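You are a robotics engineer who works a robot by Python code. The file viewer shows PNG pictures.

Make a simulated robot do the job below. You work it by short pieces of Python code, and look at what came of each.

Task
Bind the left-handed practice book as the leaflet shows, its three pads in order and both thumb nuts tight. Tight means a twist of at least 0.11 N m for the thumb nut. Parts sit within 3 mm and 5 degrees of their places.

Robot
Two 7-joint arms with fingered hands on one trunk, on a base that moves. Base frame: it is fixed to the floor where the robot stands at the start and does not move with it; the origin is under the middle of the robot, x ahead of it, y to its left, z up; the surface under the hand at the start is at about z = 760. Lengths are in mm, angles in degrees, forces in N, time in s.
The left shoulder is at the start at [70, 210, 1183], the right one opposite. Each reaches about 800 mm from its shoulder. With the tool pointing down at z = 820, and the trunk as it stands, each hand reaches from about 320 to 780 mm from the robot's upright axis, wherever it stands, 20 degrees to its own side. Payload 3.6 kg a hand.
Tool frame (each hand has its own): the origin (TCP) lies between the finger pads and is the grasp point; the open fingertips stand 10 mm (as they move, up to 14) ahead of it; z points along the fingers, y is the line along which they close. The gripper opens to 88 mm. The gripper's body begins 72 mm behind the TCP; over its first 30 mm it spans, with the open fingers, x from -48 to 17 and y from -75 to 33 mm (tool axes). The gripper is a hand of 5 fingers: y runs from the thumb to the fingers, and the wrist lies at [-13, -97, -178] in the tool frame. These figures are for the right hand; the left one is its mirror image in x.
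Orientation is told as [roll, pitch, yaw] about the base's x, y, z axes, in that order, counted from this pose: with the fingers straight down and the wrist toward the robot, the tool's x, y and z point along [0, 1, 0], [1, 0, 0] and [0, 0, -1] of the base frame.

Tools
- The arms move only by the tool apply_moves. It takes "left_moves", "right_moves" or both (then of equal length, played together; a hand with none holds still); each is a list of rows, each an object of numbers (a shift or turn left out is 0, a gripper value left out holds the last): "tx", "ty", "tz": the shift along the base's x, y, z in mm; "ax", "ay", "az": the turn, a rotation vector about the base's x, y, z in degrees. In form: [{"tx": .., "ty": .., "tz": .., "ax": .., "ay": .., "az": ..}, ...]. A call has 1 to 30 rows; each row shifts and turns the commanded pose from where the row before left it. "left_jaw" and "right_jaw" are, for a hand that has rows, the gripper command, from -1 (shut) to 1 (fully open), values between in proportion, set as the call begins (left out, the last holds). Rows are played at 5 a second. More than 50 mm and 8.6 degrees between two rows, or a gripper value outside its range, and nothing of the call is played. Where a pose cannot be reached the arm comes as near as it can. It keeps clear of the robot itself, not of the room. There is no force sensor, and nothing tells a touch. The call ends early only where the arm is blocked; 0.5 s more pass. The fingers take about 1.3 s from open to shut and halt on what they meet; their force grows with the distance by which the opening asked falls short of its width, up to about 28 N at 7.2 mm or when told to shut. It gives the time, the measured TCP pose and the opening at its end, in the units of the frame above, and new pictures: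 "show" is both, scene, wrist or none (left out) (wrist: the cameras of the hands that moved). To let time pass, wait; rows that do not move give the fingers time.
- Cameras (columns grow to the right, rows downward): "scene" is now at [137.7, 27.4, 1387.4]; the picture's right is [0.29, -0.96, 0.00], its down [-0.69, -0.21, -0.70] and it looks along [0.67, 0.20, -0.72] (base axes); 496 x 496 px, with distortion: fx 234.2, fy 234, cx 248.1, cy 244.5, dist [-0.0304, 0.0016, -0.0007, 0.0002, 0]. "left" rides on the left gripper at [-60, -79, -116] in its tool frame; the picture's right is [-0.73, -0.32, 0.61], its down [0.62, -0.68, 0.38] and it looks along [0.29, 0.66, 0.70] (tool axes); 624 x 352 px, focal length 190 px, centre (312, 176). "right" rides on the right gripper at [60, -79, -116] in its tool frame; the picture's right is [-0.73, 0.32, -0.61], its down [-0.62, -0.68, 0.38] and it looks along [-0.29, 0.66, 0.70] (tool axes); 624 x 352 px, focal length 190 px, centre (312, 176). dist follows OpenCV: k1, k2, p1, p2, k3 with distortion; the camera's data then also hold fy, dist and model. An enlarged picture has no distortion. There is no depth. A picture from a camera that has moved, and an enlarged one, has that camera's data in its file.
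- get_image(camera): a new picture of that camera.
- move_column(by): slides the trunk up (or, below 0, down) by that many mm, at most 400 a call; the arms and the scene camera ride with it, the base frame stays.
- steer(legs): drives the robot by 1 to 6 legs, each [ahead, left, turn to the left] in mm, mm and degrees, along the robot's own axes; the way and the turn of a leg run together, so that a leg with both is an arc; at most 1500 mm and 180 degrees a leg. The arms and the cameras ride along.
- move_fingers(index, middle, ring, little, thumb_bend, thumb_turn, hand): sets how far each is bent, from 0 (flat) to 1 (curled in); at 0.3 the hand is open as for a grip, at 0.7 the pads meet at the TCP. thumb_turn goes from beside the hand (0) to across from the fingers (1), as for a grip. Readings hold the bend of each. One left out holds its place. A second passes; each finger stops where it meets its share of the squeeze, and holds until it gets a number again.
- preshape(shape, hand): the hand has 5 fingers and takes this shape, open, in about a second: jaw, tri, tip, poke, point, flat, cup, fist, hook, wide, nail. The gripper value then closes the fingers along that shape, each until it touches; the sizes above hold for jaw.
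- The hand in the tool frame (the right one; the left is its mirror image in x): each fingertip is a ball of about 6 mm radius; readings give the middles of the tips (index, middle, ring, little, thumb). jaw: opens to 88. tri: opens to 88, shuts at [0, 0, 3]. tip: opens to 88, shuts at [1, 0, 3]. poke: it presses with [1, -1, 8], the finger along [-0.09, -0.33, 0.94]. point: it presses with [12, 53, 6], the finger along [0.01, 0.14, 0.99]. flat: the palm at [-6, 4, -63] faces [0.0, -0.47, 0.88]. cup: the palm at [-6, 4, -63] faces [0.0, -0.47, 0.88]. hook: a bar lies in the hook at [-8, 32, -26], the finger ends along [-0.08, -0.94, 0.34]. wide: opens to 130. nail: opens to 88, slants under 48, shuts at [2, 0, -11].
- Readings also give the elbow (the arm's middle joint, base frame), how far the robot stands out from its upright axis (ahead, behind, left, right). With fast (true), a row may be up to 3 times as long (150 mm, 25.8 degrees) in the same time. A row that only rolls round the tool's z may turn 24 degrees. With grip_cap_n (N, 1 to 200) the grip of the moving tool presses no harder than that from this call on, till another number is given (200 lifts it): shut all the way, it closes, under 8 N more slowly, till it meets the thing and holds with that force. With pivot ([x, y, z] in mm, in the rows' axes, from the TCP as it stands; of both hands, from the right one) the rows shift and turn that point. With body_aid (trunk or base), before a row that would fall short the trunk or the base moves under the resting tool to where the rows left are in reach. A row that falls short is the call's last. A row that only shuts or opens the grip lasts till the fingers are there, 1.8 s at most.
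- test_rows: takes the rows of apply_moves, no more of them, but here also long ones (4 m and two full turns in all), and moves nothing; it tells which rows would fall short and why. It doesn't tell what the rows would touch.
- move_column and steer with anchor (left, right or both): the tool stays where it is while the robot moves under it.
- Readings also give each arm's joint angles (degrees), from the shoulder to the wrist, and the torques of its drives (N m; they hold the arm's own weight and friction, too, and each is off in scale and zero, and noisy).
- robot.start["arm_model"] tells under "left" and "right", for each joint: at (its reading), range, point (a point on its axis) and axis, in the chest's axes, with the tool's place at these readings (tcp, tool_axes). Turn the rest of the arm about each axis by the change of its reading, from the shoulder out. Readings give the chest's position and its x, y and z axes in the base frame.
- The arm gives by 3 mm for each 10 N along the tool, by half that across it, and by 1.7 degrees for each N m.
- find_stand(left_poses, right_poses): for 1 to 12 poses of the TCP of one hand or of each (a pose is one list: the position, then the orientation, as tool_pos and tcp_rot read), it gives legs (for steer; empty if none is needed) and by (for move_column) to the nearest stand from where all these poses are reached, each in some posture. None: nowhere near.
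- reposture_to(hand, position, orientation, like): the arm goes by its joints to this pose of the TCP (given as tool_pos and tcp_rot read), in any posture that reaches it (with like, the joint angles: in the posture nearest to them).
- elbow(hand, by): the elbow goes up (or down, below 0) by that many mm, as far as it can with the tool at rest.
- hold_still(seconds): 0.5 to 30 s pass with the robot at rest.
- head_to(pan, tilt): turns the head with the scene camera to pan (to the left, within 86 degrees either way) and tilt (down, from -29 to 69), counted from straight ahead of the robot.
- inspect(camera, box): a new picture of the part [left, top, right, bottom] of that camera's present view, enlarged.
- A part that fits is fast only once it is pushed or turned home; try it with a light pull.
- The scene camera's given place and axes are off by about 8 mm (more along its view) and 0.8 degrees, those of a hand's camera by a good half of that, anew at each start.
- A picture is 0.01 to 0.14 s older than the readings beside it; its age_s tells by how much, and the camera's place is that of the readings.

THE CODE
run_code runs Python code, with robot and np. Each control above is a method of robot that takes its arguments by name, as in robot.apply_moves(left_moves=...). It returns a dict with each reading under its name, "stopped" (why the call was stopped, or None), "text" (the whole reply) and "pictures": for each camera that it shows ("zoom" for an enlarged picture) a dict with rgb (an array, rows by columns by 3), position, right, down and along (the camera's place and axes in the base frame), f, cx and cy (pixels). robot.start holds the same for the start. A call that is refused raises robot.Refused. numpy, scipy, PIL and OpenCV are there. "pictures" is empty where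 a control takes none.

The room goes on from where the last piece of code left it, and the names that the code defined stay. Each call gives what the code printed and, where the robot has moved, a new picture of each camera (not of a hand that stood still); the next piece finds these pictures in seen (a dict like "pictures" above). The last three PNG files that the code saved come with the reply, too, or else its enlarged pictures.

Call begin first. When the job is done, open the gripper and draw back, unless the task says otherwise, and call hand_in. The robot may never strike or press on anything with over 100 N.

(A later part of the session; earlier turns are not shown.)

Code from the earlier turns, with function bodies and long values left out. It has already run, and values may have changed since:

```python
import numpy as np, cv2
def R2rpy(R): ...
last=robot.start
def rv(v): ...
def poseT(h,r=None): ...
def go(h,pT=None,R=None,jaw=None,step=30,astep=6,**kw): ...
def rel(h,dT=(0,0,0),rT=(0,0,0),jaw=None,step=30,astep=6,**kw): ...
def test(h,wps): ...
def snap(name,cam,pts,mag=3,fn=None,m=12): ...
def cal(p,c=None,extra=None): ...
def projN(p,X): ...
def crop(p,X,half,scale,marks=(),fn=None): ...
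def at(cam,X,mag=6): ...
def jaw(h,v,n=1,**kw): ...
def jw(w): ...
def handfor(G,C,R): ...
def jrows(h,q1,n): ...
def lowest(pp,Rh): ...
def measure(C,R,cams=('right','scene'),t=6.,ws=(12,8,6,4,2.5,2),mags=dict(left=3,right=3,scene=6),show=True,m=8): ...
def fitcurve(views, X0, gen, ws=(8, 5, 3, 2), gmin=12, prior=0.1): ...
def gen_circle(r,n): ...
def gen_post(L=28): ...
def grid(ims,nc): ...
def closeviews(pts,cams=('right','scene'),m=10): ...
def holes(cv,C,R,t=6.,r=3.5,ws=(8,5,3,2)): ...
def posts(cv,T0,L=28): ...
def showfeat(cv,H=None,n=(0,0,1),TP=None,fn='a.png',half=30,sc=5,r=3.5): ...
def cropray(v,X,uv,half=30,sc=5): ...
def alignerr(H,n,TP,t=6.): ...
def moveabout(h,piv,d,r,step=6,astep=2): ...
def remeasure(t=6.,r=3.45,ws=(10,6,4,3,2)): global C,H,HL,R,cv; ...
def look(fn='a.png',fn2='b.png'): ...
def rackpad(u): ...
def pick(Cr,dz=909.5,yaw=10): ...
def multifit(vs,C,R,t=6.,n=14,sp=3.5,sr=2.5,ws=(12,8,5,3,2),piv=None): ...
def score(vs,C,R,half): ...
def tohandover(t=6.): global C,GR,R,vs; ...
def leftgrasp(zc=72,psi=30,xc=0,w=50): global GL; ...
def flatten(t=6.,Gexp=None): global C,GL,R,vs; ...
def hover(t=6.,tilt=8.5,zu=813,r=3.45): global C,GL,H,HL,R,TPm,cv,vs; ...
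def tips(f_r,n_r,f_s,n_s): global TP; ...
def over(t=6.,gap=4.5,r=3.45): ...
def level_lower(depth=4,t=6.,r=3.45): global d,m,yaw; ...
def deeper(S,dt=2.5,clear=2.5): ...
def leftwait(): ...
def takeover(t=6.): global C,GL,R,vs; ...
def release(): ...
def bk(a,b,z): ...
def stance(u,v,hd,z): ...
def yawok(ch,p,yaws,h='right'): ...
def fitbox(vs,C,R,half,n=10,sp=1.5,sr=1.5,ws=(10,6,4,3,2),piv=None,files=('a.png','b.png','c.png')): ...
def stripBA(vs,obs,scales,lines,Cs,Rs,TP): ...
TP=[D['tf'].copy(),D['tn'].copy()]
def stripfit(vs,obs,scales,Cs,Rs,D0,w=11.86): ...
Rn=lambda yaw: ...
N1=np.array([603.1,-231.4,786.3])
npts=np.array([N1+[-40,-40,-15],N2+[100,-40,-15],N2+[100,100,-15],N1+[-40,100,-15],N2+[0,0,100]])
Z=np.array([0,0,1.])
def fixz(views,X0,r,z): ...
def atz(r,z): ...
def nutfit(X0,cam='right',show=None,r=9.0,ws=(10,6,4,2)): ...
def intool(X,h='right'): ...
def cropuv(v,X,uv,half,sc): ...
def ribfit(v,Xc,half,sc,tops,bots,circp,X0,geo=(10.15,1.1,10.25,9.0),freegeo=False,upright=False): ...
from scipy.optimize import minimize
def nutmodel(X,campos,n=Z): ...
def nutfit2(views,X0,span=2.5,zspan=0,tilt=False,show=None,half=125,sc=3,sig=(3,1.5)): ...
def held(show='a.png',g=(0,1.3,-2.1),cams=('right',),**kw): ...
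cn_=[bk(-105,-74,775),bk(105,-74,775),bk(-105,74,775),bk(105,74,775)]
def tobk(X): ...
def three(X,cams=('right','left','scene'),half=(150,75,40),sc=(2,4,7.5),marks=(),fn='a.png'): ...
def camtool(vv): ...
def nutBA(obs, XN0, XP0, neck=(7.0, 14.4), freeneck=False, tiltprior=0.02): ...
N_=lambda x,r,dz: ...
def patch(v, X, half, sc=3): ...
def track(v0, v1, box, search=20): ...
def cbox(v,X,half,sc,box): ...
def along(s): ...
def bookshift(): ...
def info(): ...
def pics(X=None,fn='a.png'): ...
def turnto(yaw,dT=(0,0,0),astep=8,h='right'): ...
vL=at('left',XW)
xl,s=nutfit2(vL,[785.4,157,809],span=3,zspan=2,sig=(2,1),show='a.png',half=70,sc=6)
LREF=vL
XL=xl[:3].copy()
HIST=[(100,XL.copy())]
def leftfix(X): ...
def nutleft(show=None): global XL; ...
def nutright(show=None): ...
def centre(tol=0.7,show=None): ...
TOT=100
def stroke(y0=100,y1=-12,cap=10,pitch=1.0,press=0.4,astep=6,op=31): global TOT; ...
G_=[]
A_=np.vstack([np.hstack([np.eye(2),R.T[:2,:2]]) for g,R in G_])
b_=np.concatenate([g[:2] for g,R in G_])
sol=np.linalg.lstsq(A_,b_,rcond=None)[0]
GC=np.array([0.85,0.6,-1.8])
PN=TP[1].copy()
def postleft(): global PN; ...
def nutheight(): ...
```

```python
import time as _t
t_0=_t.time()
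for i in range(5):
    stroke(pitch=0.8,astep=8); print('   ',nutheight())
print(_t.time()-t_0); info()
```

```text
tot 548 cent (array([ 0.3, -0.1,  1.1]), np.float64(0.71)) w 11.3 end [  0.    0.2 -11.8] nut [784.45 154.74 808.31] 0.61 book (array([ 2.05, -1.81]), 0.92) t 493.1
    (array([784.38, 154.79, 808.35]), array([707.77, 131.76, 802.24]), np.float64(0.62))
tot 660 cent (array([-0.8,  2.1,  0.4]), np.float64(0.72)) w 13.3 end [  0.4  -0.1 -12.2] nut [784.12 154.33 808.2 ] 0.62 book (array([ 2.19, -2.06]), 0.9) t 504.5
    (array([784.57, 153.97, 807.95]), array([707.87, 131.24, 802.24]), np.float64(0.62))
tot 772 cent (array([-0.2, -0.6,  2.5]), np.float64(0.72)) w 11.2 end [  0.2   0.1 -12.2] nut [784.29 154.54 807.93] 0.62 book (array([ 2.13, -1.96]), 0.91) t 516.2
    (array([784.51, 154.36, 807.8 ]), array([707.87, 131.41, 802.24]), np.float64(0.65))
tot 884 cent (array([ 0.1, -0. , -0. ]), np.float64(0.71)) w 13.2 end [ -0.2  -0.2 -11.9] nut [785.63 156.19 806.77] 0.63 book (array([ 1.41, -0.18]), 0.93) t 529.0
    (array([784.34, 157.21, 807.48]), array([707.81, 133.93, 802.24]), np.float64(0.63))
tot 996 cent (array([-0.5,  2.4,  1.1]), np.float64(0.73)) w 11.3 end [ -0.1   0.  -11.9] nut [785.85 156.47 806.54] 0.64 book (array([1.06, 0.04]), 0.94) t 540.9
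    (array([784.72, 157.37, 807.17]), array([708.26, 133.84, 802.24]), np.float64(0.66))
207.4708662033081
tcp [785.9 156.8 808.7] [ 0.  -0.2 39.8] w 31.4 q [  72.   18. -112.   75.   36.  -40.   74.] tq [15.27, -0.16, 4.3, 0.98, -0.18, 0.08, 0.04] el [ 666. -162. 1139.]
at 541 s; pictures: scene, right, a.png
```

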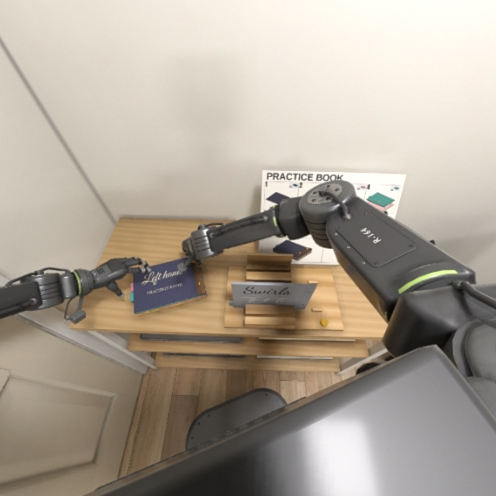

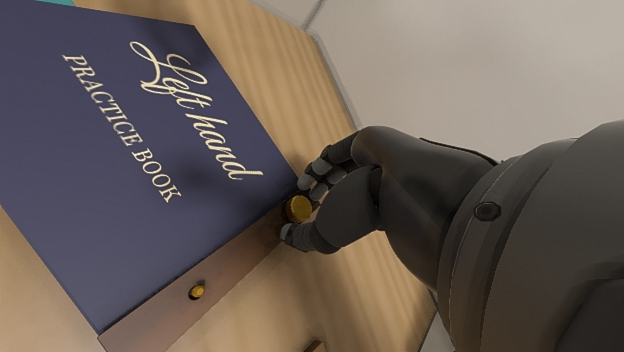

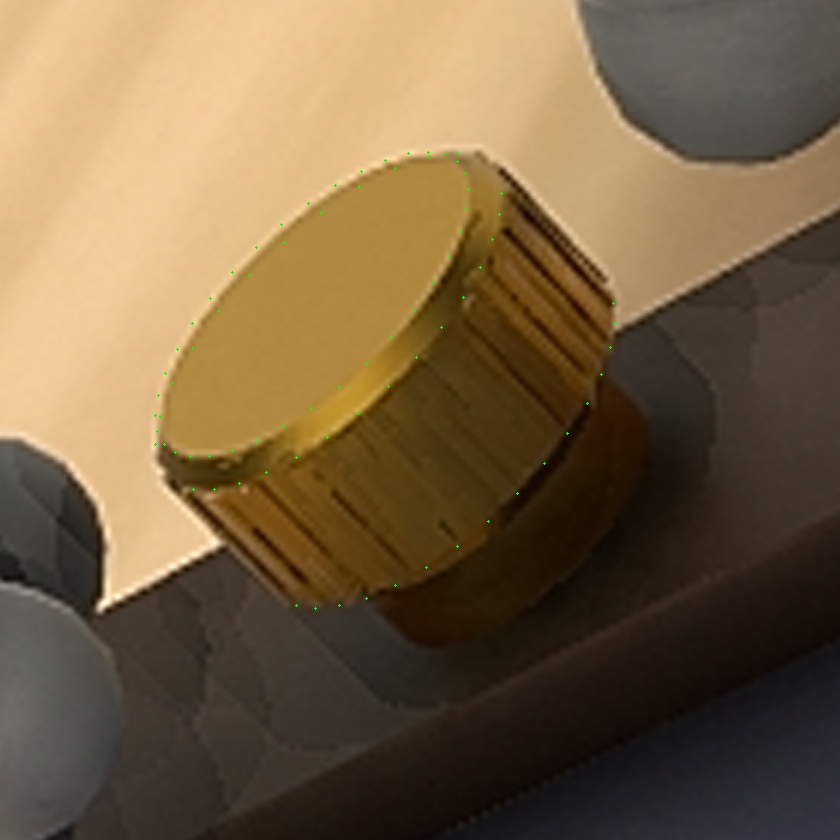

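```python
rel('right',(0,0,40),step=10); 
go('right',np.array([760,120,930.]),Rn(60)); jaw('right',jw(44),n=1)
test('right',[(np.array([720,40,965.]),Rn(60)),(np.array([680,-230,965.]),Rn(70)),(np.array([620,-245,950.]),Rn(70)),(np.array([603,-235,860.]),Rn(70)),(np.array([603,-231,784.]),Rn(70))])
info()
```

```text
every row is in reach
right fingertips at the last pose, as now bent (base frame): [[637.0, -51.0, 782.0], [651.0, -52.0, 782.0], [661.0, -88.0, 831.0], [671.0, -90.0, 837.0], [638.0, -107.0, 782.0]]
tcp [761.3 120.8 928.4] [ 0.1  0.2 60. ] w 42.5 q [  91.   32. -117.   98.   56.  -34.   50.] tq [14.32, -0.23, 5.61, 0.03, -0.23, 0.24, 0.09] el [ 689. -230. 1235.]
at 544 s; pictures: scene, right
```

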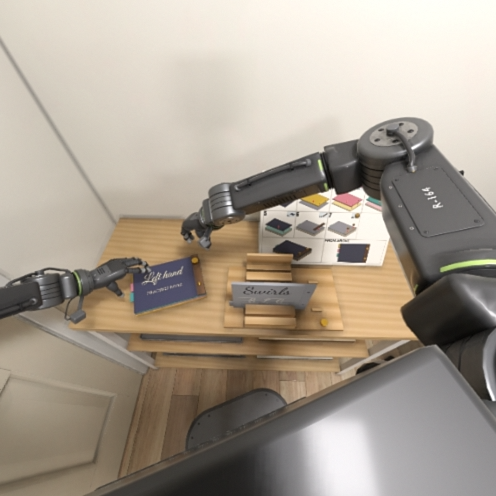

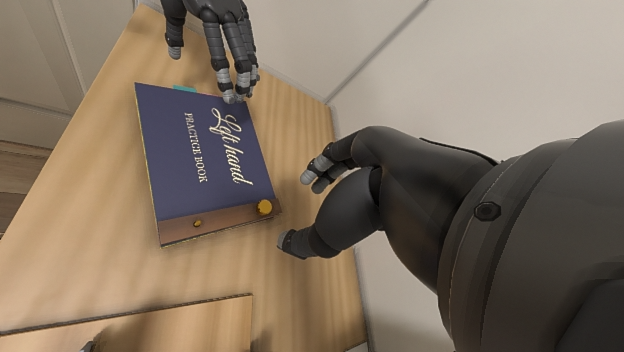

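```python
go('right',np.array([720,40,965.]),Rn(60)); go('right',np.array([680,-240,965.]),Rn(70)); info()
go('right',np.array([630,-255,930.]),Rn(70)); info()
go('right',np.array([603,-245,850.]),Rn(70)); info()
vr=at('right',N1); x,s=nutfit2(vr,[603.5,-231.4,785.8],span=4,show='a.png',half=110); print(x,s)
snap('n','scene',npts,6,'c.png'); snap('n','right',npts,2,'b.png');
```

```text
tcp [ 679.3 -240.   965.9] [-0.2 -0.4 69.9] w 42.6 q [ 102.  107. -123.  126.   98.  -43.  -39.] tq [2.87, -2.48, 4.6, 1.31, 0.22, 0.46, 0.15] el [ 436. -507. 1230.]
tcp [ 629.6 -253.6  931.1] [-0.   0.1 70. ] w 42.6 q [  97.  114. -126.  130.   93.  -39.  -43.] tq [0.58, -0.99, 3.94, 2.09, 0.21, 0.34, 0.04] el [ 390. -509. 1222.]
tcp [ 605.8 -245.8  848. ] [ 0.1  0.2 70. ] w 42.6 q [  75.  100. -129.  124.   86.  -12.  -38.] tq [1.86, 2.7, 3.11, 2.03, 0.11, 0.26, -0.01] el [ 463. -499. 1243.]
[ 603.03 -229.63  785.8     0.      0.  ] 0.5860839965720863
at 551 s; pictures: scene, right, a.png, c.png, b.png
```

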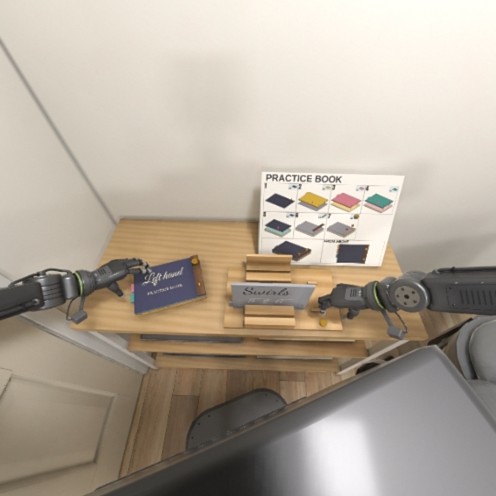

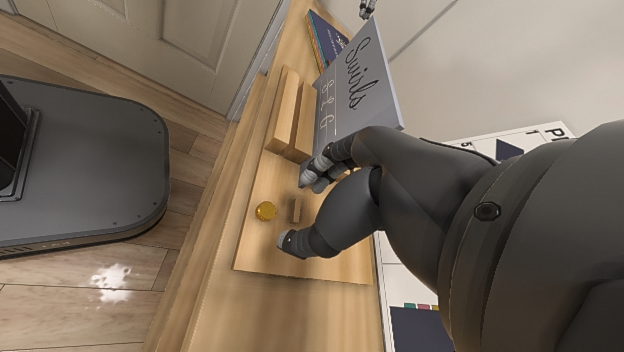

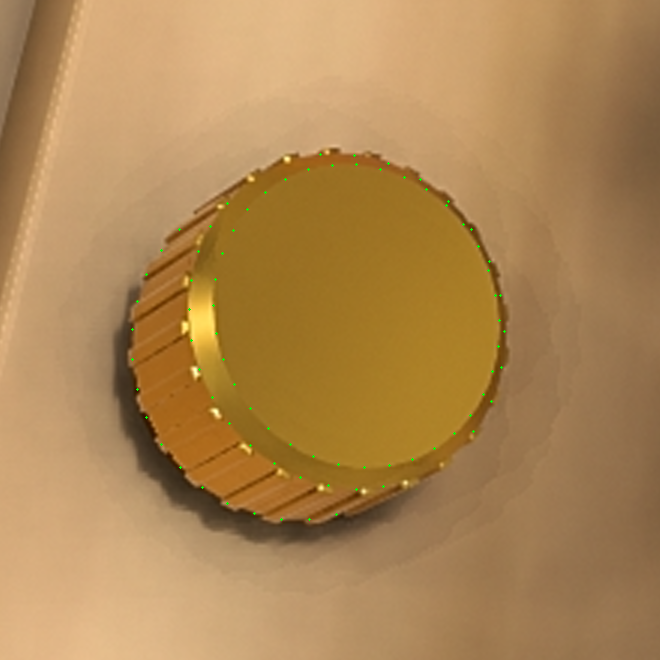

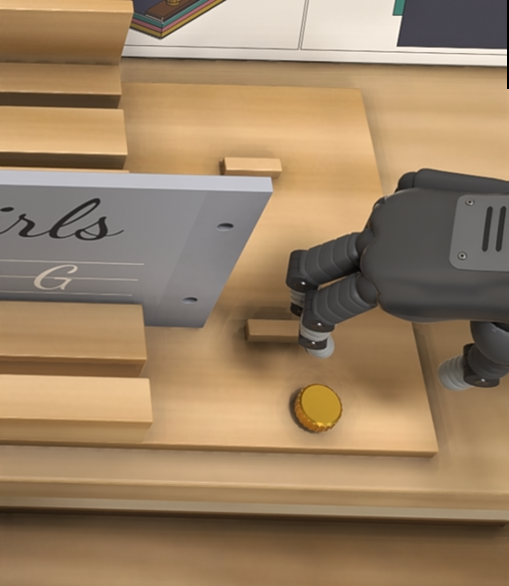

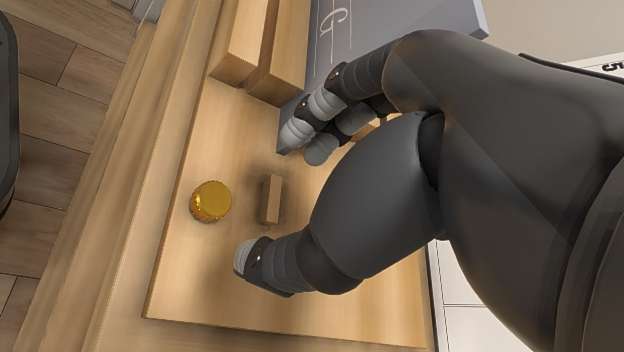

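```python
N1=np.array([603.2,-230.3,785.8]); RP=Rn(70)
jaw('right',jw(34),n=1)
go('right',N1+[0,0,16],RP,step=10); info()
v=at('right',N1); x,s=nutfit2(v,N1,span=4,zspan=2); o,R=camtool(v); g=(x[:3]-o)@R; print(x,s,g)
GP=np.array([0.3,1.0,-1.2])
rel('right',R@(g-GP-[0,0,2.0]),step=5)
g,R,s=nutright('a.png'); print(g,s); info()
snap('n','scene',npts,6,'c.png');
```

```text
tcp [ 603.3 -228.5  799.9] [ 0.1  0.3 70.2] w 34.9 q [  59.   88. -122.  119.    7.   -3.   42.] tq [3.23, 5.81, 2.89, 2.4, 0.06, 0.27, -0.01] el [ 516. -478. 1220.]
[ 603.123 -228.644  786.391    0.       0.   ] 0.5483172291651969 [-0.237 -1.466 16.018]
[ 0.017  0.228 -0.822] 0.6470389512977827
tcp [ 602.5 -231.4  786.2] [ 0.2  0.3 70.2] w 34.9 q [ 35.  86. -99. 116. -11.  -3.  59.] tq [3.91, 8.96, 2.41, 2.32, 0.0, 0.28, 0.09] el [ 513. -478. 1209.]
at 557 s; pictures: scene, right, a.png, c.png
```

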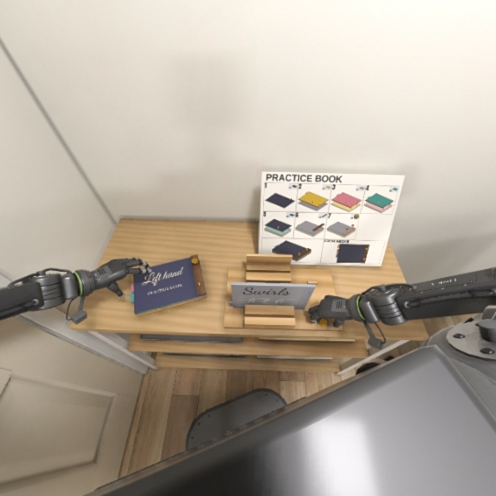

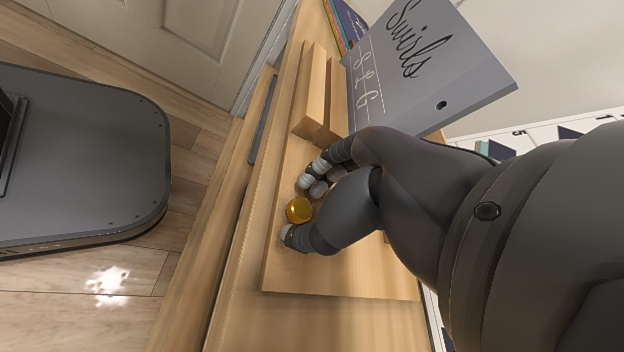

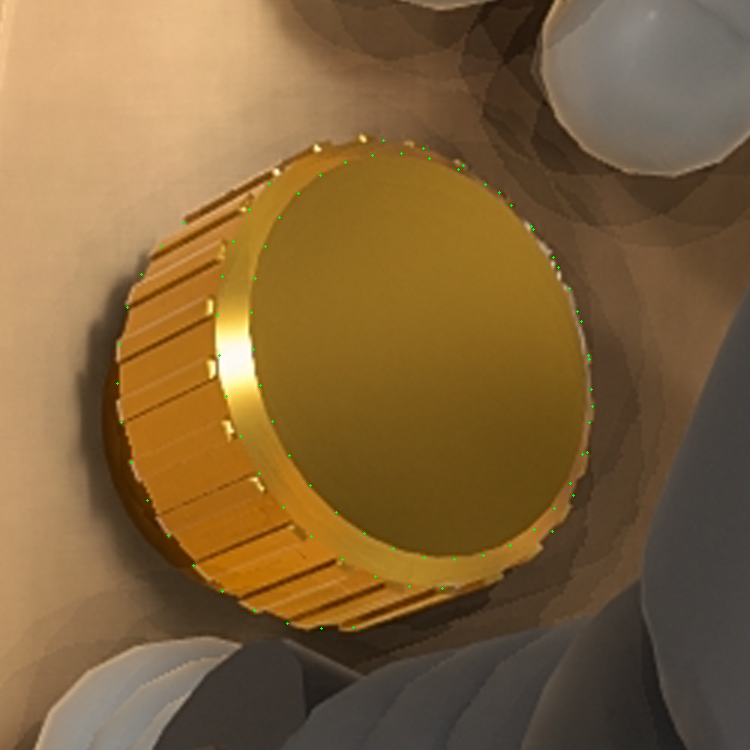

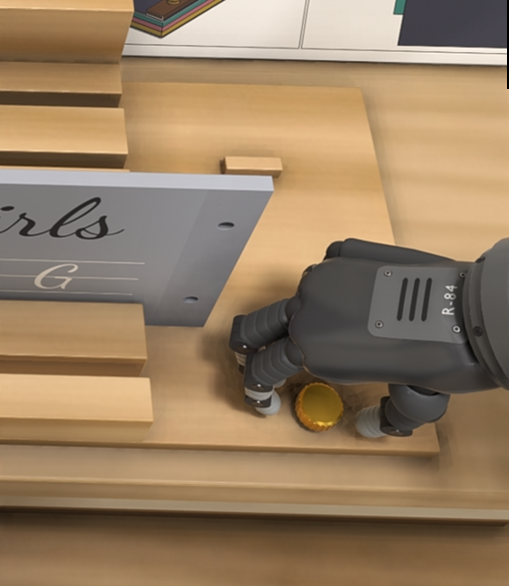

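```python
rel('right',(-0.2,-0.4,-0.6))
jaw('right',-1,n=4,grip_cap_n=10); print(last['right_grip_width'],last['right_fingertips'])
v=at('right',N1); o,R=camtool(v); x,s=nutfit2(v,o+R@GP,span=2,zspan=2,tilt=True,show='a.png'); print(x,s,(x[:3]-o)@R)
rel('right',(0,0,24),step=6); info()
v2_=at('right',poseT('right')[0]); o,R=camtool(v2_); x,s=nutfit2(v2_,o+R@GP,span=2,zspan=2,tilt=True,show='b.png'); print(x,s,(x[:3]-o)@R)
test('right',[(np.array([603,-245,850.]),Rn(70)),(np.array([630,-255,930.]),Rn(70)),(np.array([680,-240,969.]),Rn(70)),(np.array([710,40,969.]),Rn(80)),(np.array([708,133,900.]),Rn(100))])
```

```text
13.4 [[8.6, 11.8, 3.3], [-7.1, 13.5, 3.2], [-21.1, -5.9, -53.0], [-31.1, -4.7, -57.8], [0.5, -13.0, 2.0]]
[ 603.833 -228.238  785.003   -2.054   -1.505] 0.4960915146715219 [ 0.023  2.561 -0.365]
tcp [ 602.3 -231.3  808.8] [-0.   0.1 70. ] w 13.0 q [  49.   90. -111.  120.   22.   -3.   27.] tq [3.4, 6.65, 2.7, 2.04, 0.07, 0.48, 0.0] el [ 508. -485. 1224.]
[ 603.013 -230.304  810.418   -1.247   -1.666] 0.424923497125623 [ 0.06   1.332 -1.295]
every row is in reach
right fingertips at the last pose, as now bent (base frame): [[644.0, 306.0, 898.0], [657.0, 313.0, 898.0], [676.0, 304.0, 956.0], [686.0, 307.0, 961.0], [661.0, 287.0, 899.0]]
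at 561 s; pictures: scene, right, a.png, b.png
```

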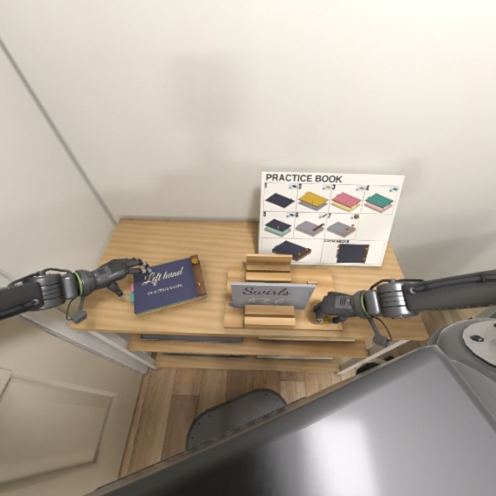

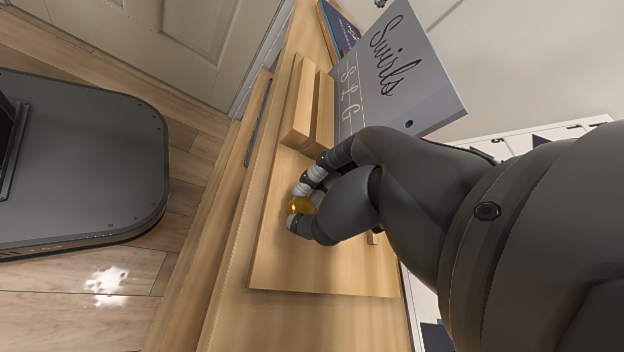

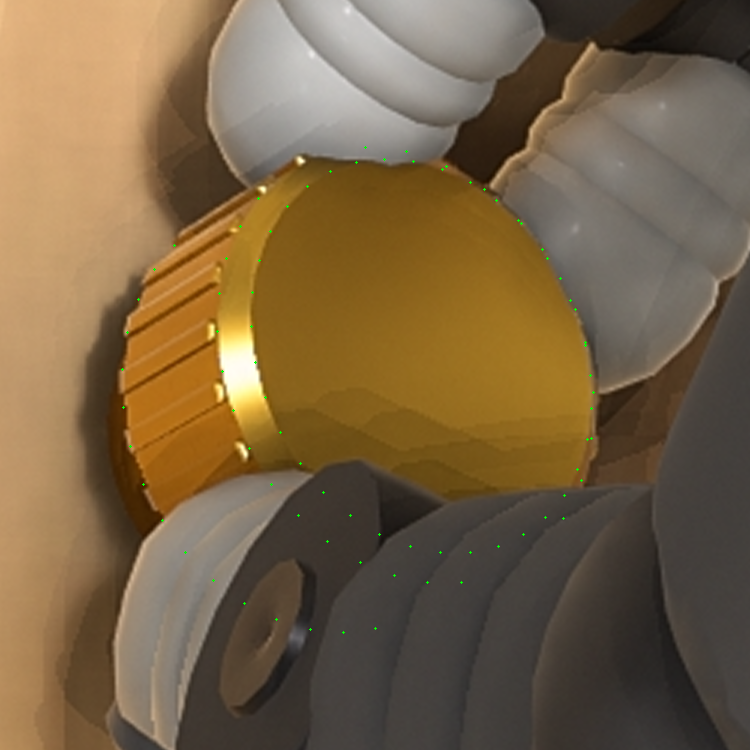

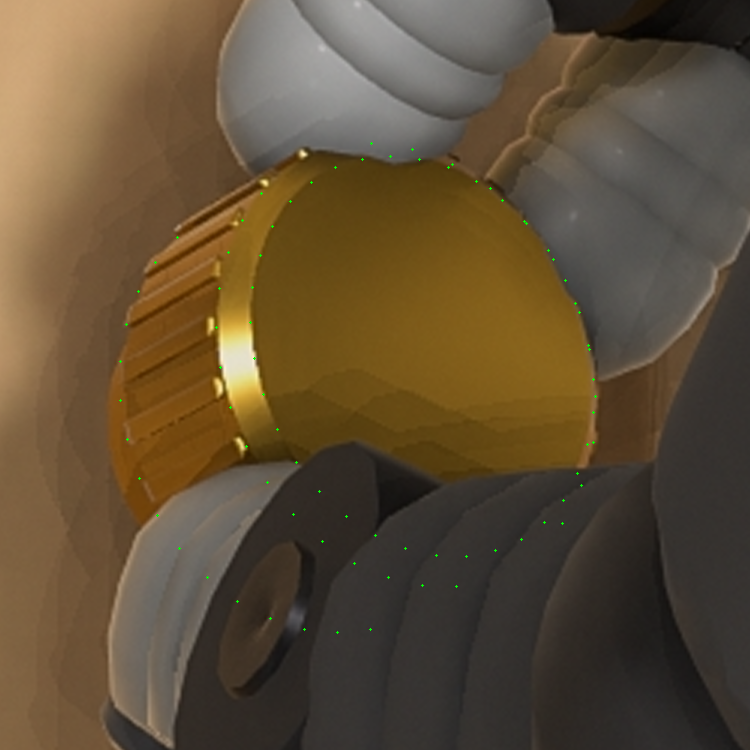

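```python
go('right',np.array([603,-245,850.]),Rn(70),step=15); go('right',np.array([630,-255,930.]),Rn(70),step=20); info()
go('right',np.array([680,-240,969.]),Rn(70),step=20); go('right',np.array([710,40,969.]),Rn(75),step=25); info()
RP=Rn(75)
go('right',np.array([708,133,930.]),RP,step=20); go('right',np.array([708,133,850.]),RP,step=15); info()
print(postleft())
go('right',PN+[0,0,8+15-1.3]-RP@[0,0.5,0],RP,step=8); info()
XM=PN+[0,0,10]
vs=[at('right',XM),leftfix(XM),at('scene',XM)]
crop(vs[1],XM,85,6,[],'b.png'); crop(vs[0],XM,150,3.5,[],'a.png');crop(vs[2],XM,40,12,[],'c.png');
```

```text
tcp [ 629.8 -255.2  930.8] [-0.2 -0.3 70.2] w 13.3 q [ 47. 109. -90. 131. 110. -19. -53.] tq [2.43, 7.34, 3.95, 1.29, 0.25, 0.15, 0.12] el [ 440. -501. 1300.]
tcp [707.7  39.2 970.4] [-0.2  0.5 75.1] w 13.1 q [ 56.  51. -68. 118.  62. -58.  10.] tq [11.06, 3.05, 5.14, 2.7, -0.04, 0.43, 0.09] el [ 631. -345. 1139.]
tcp [707.2 129.6 849.9] [-0.3  0.  75.2] w 13.8 q [ 48.  31. -74.  95.  48. -49.   9.] tq [12.0, 0.7, 4.81, 3.11, -0.13, 0.52, 0.09] el [ 628. -253. 1072.]
(array([708.444, 133.789, 802.237]), np.float64(0.6391272235989641))
tcp [708.1 135.1 824. ] [-0.3  0.1 75.2] w 13.8 q [ 46.  29. -75.  90.  48. -45.   7.] tq [12.14, 0.05, 4.82, 3.15, -0.08, 0.51, 0.06] el [ 620. -242. 1061.]
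at 573 s; pictures: scene, right, b.png, a.png, c.png
```

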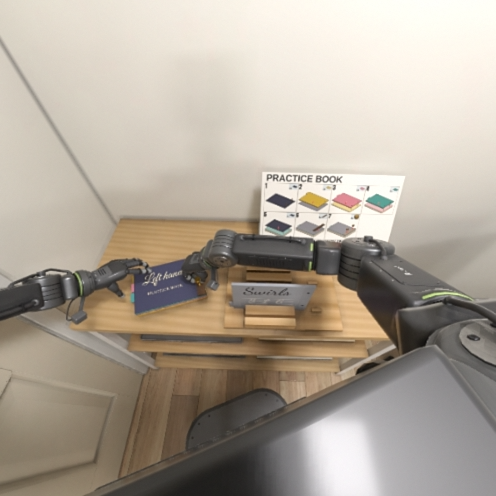

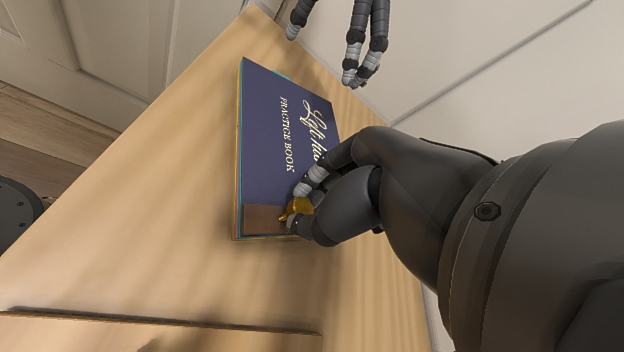

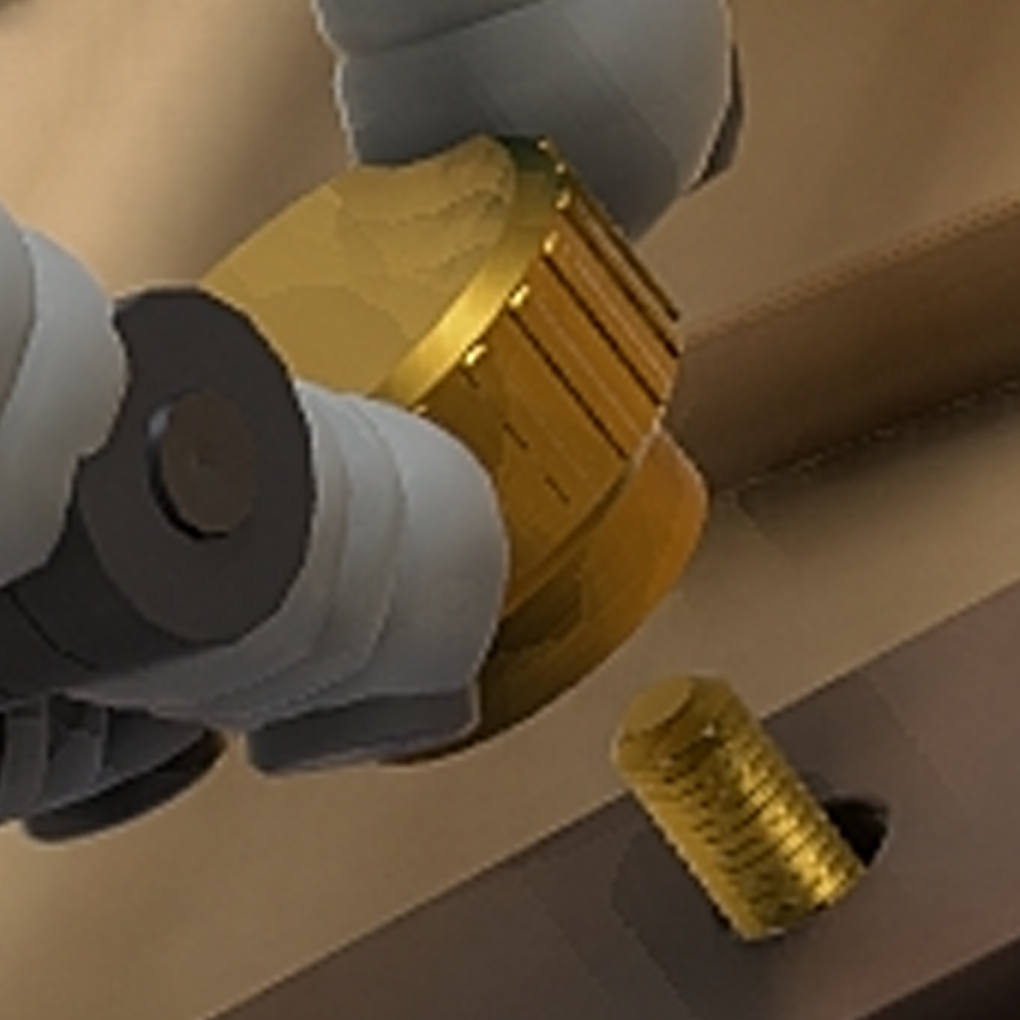

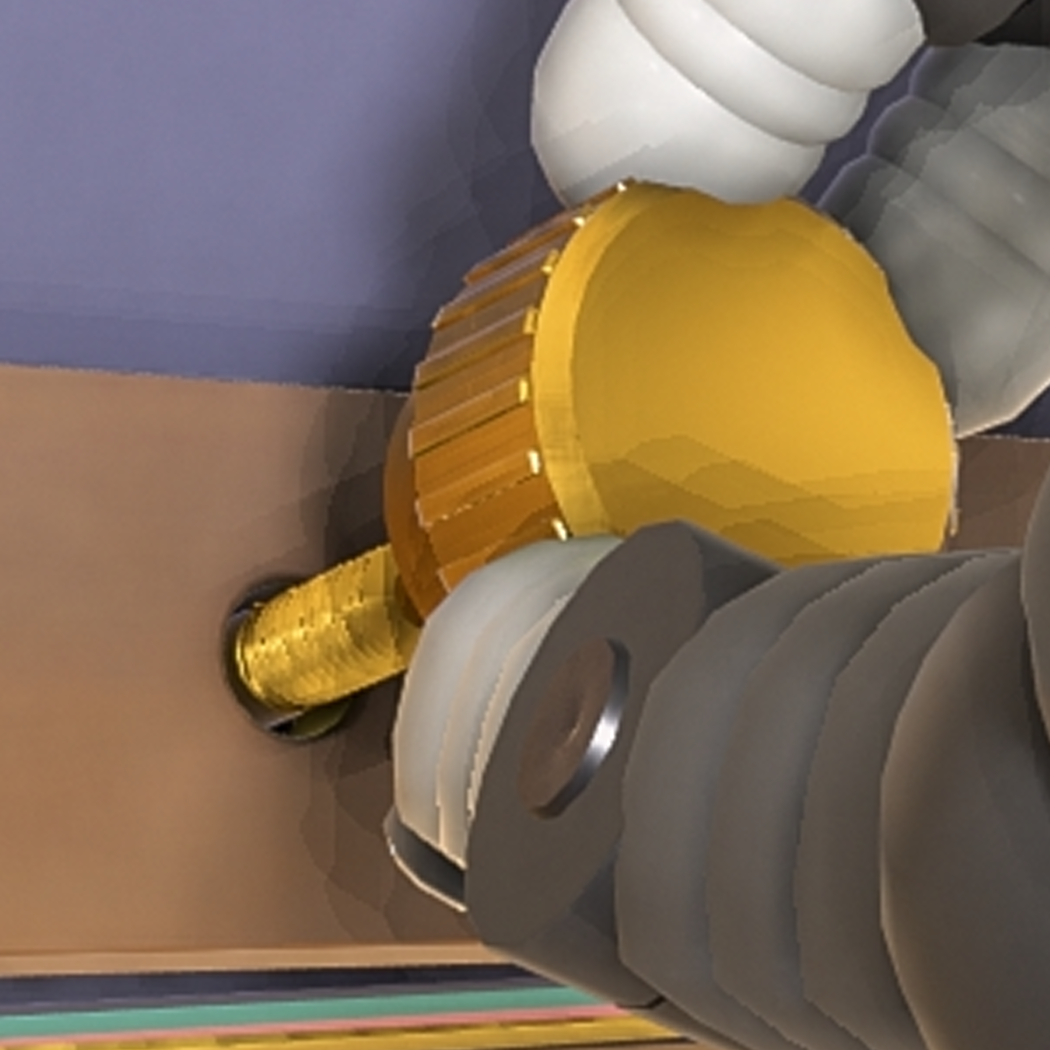

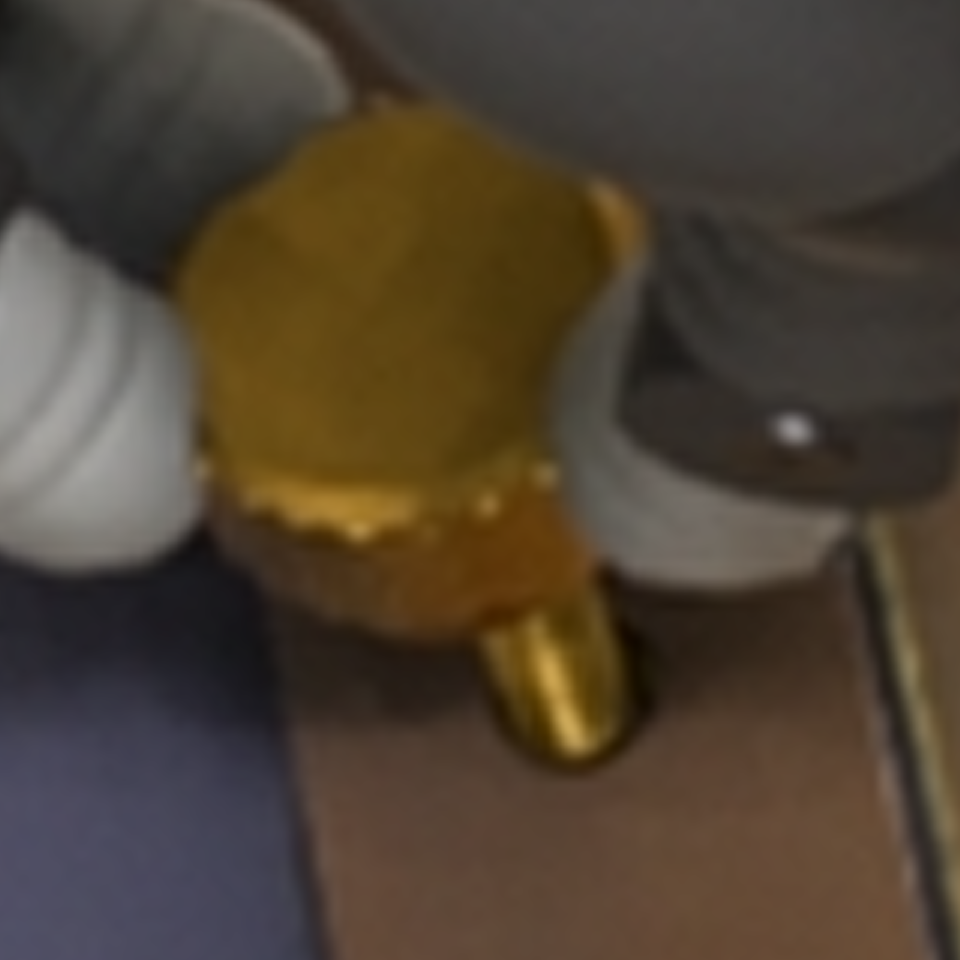

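```python
dl=dict(top=[(240,243),(300,200),(350,172),(515,180),(490,245),(440,318),(385,378)],rib=[(545,143),(560,167),(562,200),(549,243),(519,295),(475,354),(420,412)],bot=[(678,318),(680,355),(660,410),(628,465),(580,535),(520,598)],neck=[(708,505),(690,560),(640,628),(560,700),(470,748),(400,766)],tip=[(660,705)],side=[(615,765),(670,840),(735,930),(730,685),(800,778),(862,865)])
dr=dict(rib=[(523,390),(534,462),(560,529),(531,320),(550,262),(580,221),(622,186)],bot=[(410,450),(422,520),(416,383),(436,322),(466,279)],top=[(573,375),(583,455),(606,520),(585,280),(640,208),(952,460),(945,400),(850,232)],neck=[(386,490),(395,430),(394,552),(416,608)],side=[(290,592),(385,547),(320,707),(400,672)])
ds=dict(top=[(400,108),(603,240),(180,290),(225,430),(300,478),(400,486),(510,450)],side=[(478,635),(510,720),(600,590),(630,690)])
x,d=nutBA([(vs[0],XM,150,3.5,dr),(vs[1],XM,85,6,dl),(vs[2],XM,40,12,ds)],PN+[0,0,23],PN,neck=(7.5,15))
```

```text
nut top [710.2 136.3 823.5] tilt [-0.8  1.8] post [709.1 133.9 801.3] neck [ 7.5 15. ] bottom-post [0.66 2.15 7.25] rms 0.24 [-8.9 -1.3 -1.6  4.1 -0.9  1. ]
at 573 s; pictures: none, as the robot has not moved
```

```python
o,R=poseT('right'); nb=o+R@[0,0.5,13.5]
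rT=np.array([0.4,-1.2,0]); dT=np.array([-0.66,-2.15,-4.0])+rv(rT)@(o-nb)-(o-nb)
rel('right',dT,rT,step=1.5,astep=1.5); info()
vs=[at('right',XM),leftfix(XM),at('scene',XM)]
crop(vs[1],XM,85,6,[],'b.png'); crop(vs[0],XM,150,3.5,[],'a.png');crop(vs[2],XM,40,12,[],'c.png');
```

```text
tcp [707.7 133.1 820.8] [-1.  -0.7 75.2] w 13.8 q [ 46.  29. -75.  90.  46. -44.   8.] tq [12.0, 1.58, 4.65, 3.6, -0.1, 0.41, 0.05] el [ 619. -242. 1056.]
at 574 s; pictures: scene, right, b.png, a.png, c.png
```

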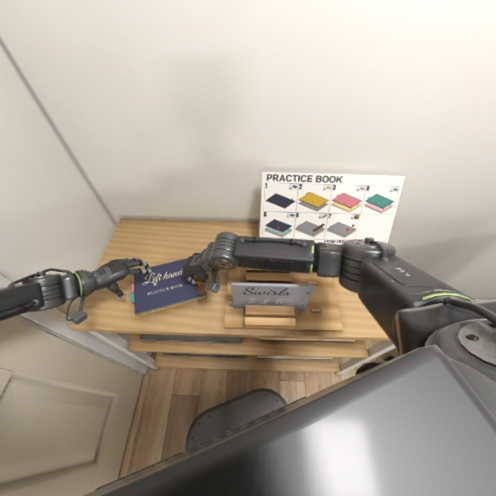

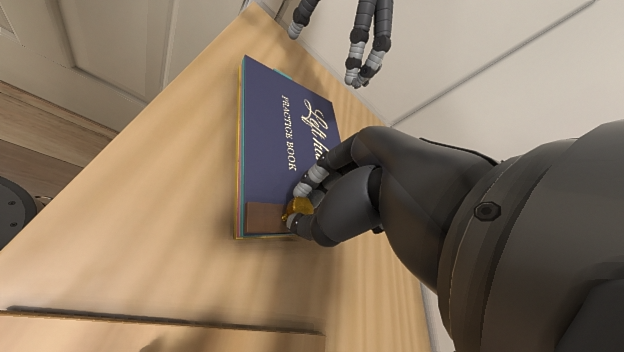

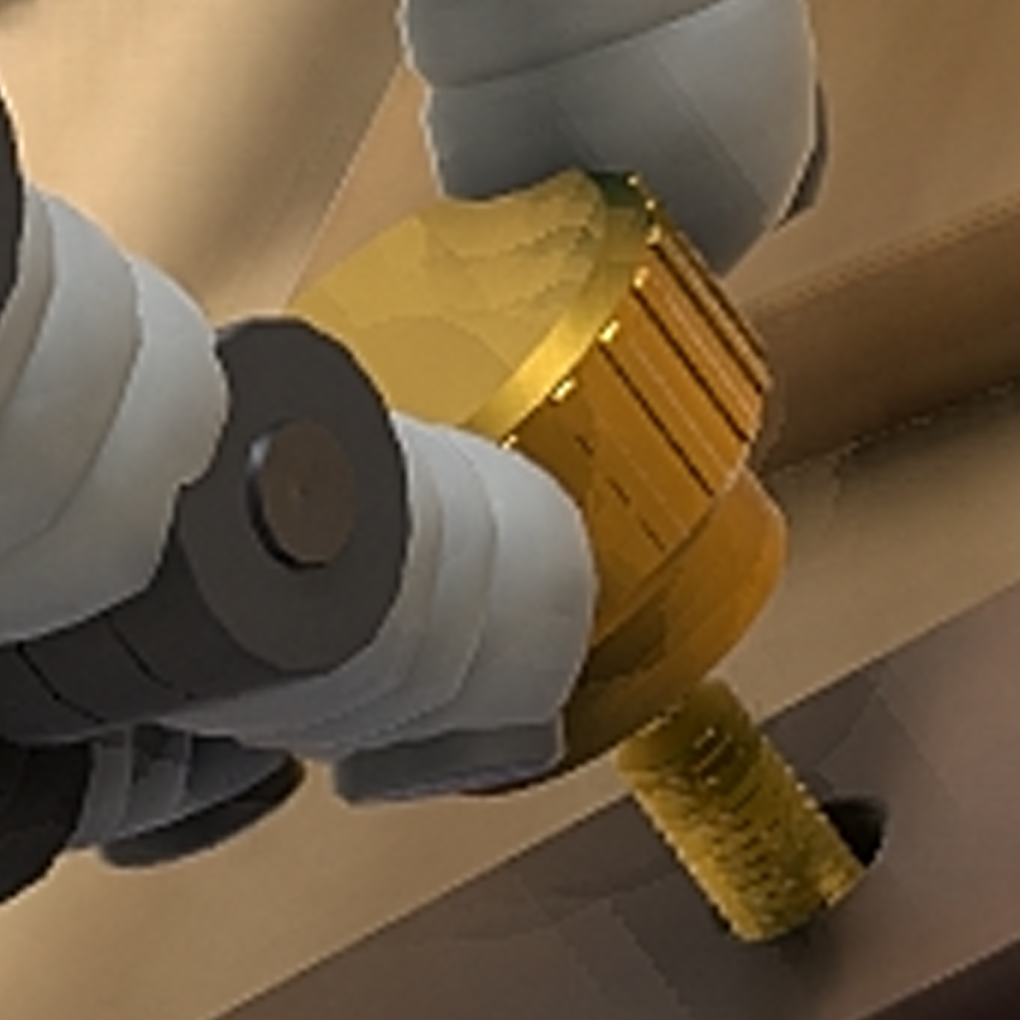

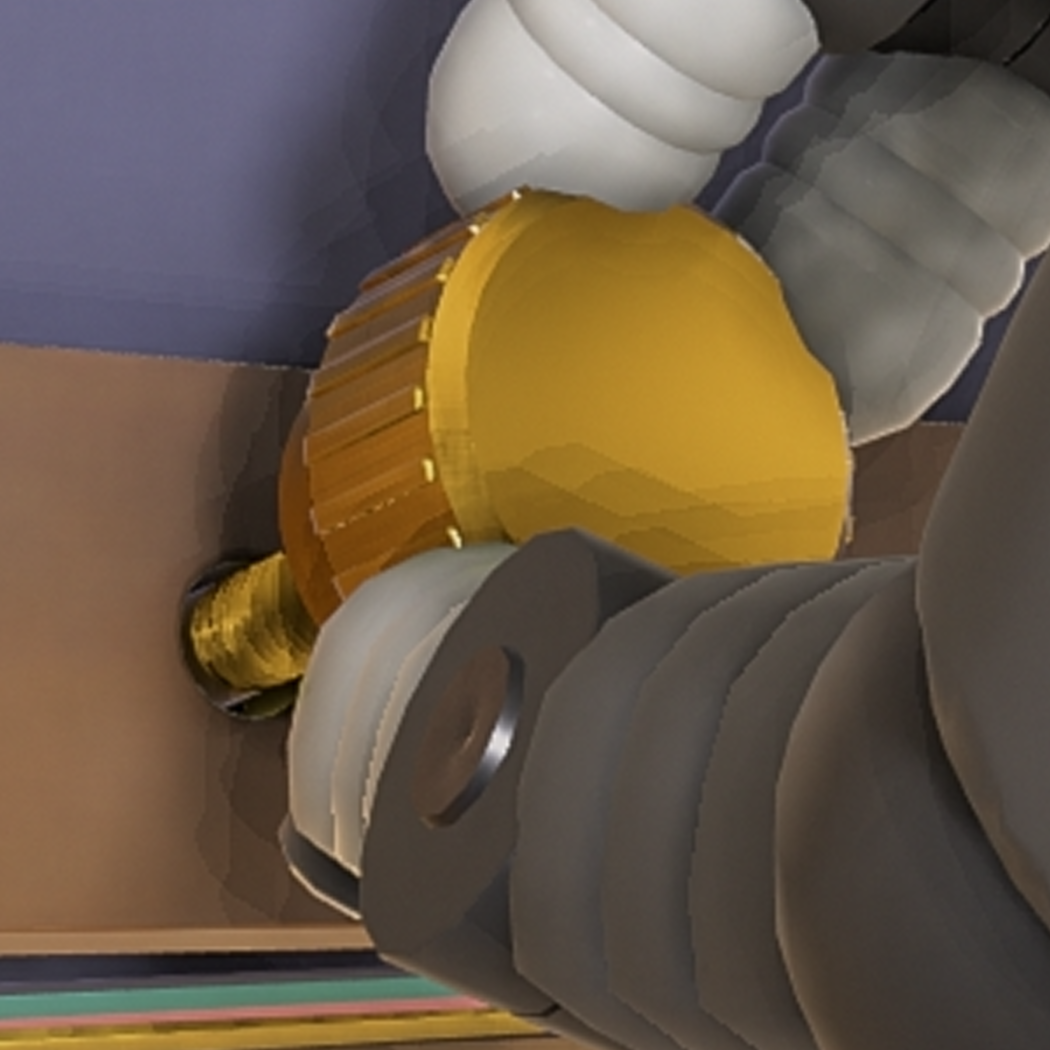

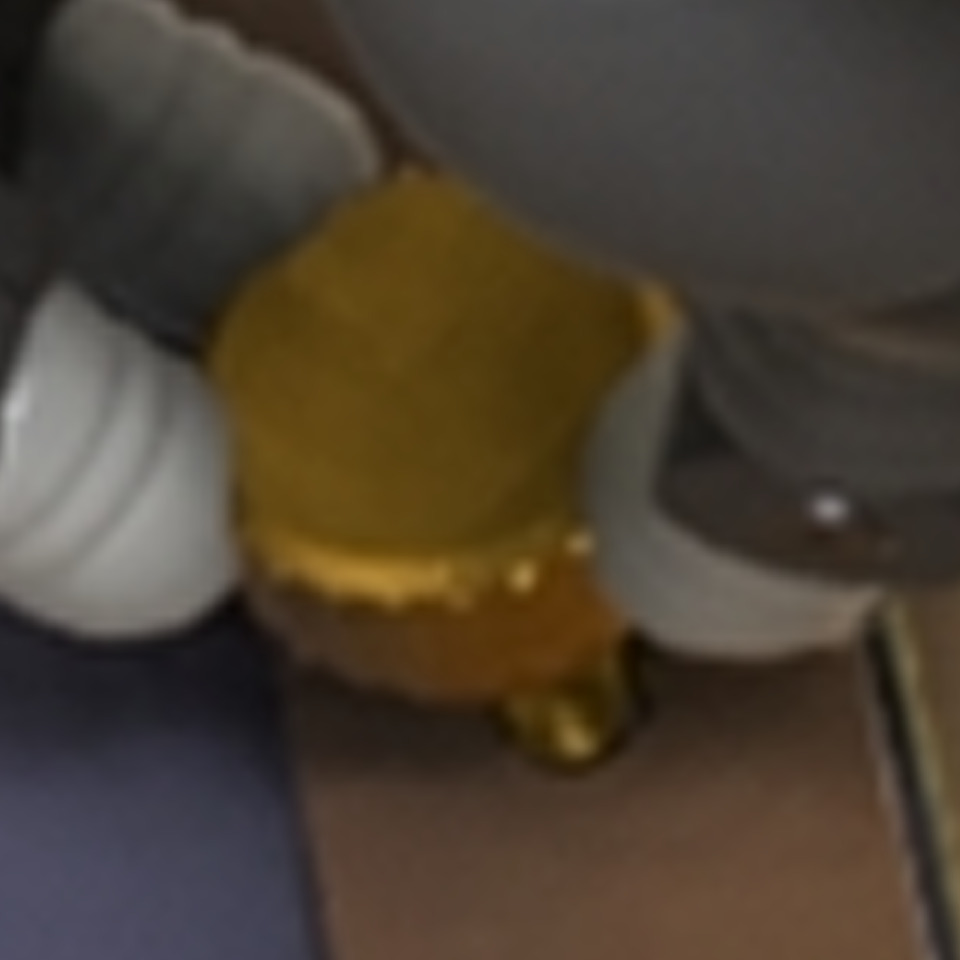

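```python
dl=dict(top=[(320,280),(385,233),(440,207),(605,215),(578,282),(528,352),(472,412)],rib=[(634,180),(650,203),(652,236),(639,279),(608,331),(563,389),(508,445)],bot=[(766,358),(768,392),(747,447),(714,500),(665,570),(606,630)],neck=[(787,540),(770,592),(720,660),(640,730),(550,778),(480,797)],side=[(620,770),(672,842),(735,930),(730,690),(800,783),(862,868)])
dr=dict(rib=[(418,398),(428,470),(455,537),(425,328),(444,269),(475,229),(516,194)],bot=[(305,458),(317,528),(311,391),(331,330),(361,287)],top=[(468,383),(478,463),(501,528),(480,288),(535,216),(847,468),(840,408),(745,240)],neck=[(280,498),(289,438),(288,560),(310,616)],side=[(235,577),(280,555),(265,688),(302,673)])
ds=dict(top=[(410,178),(638,320),(212,365),(258,503),(333,550),(430,558),(545,523)],side=[(497,705),(515,735),(622,660),(632,700)])
x,d=nutBA([(vs[0],XM,150,3.5,dr),(vs[1],XM,85,6,dl),(vs[2],XM,40,12,ds)],PN+[0,0,19],np.array([709.1,133.9,801.3]),neck=(7.5,15))
```

```text
nut top [709.1 135.1 820.5] tilt [-0.1  0.7] post [709.5 133.7 801.3] neck [ 7.5 15. ] bottom-post [-0.56  1.34  4.18] rms 0.28 [ 1.7  7.7 -2.4  3.8 -0.3  0.2]
at 574 s; pictures: none, as the robot has not moved
```

```python
ref=vs[1]; bN=cbox(ref,XM,85,6,(540,230,780,560)); bF=cbox(ref,XM,85,6,(220,360,560,720))
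q=cal(ref); dz=projN(q,XM-[0,0,1])[0]-projN(q,XM)[0]
rel('right',(0.5,-1.3,-2.0),step=1.0); v1=leftfix(XM); print(along(track(ref,v1,bN,25)[0]), 'expected',along(projN(q,XM+[0.5,-1.3,-2])[0]-projN(q,XM)[0]))
vR_=at('right',XM); crop(vR_,XM,150,3,[],'b.png')
cum=0
for i in range(8):
    prev=v1; sh=track(ref,prev,bN,70)[0]+[prev['cx']-ref['cx'],prev['cy']-ref['cy']]; b1=bN+np.r_[sh,sh]; b2=bF+np.r_[sh,sh]
    rel('right',(0,0,-1.5)); v1=leftfix(XM); a,ca=track(prev,v1,b1); b,cb=track(prev,v1,b2); cum+=along(a)[0]
    print(i,'nut',along(a),'%.2f'%ca,'finger',along(b),'%.2f'%cb,'cum %.1f'%cum,np.round(poseT('right')[0],1))
    if along(a)[0]<0.5: break
crop(v1,XM-[0,0,6],85,6,[],'a.png');
```

```text
[ 1.64 -0.28] expected [1.34 0.45]
0 nut [ 0.06 -0.39] 0.96 finger [ 0.06 -0.38] 1.00 cum 0.1 [708.5 130.5 817.4]
at 575 s; pictures: scene, b.png, a.png
```

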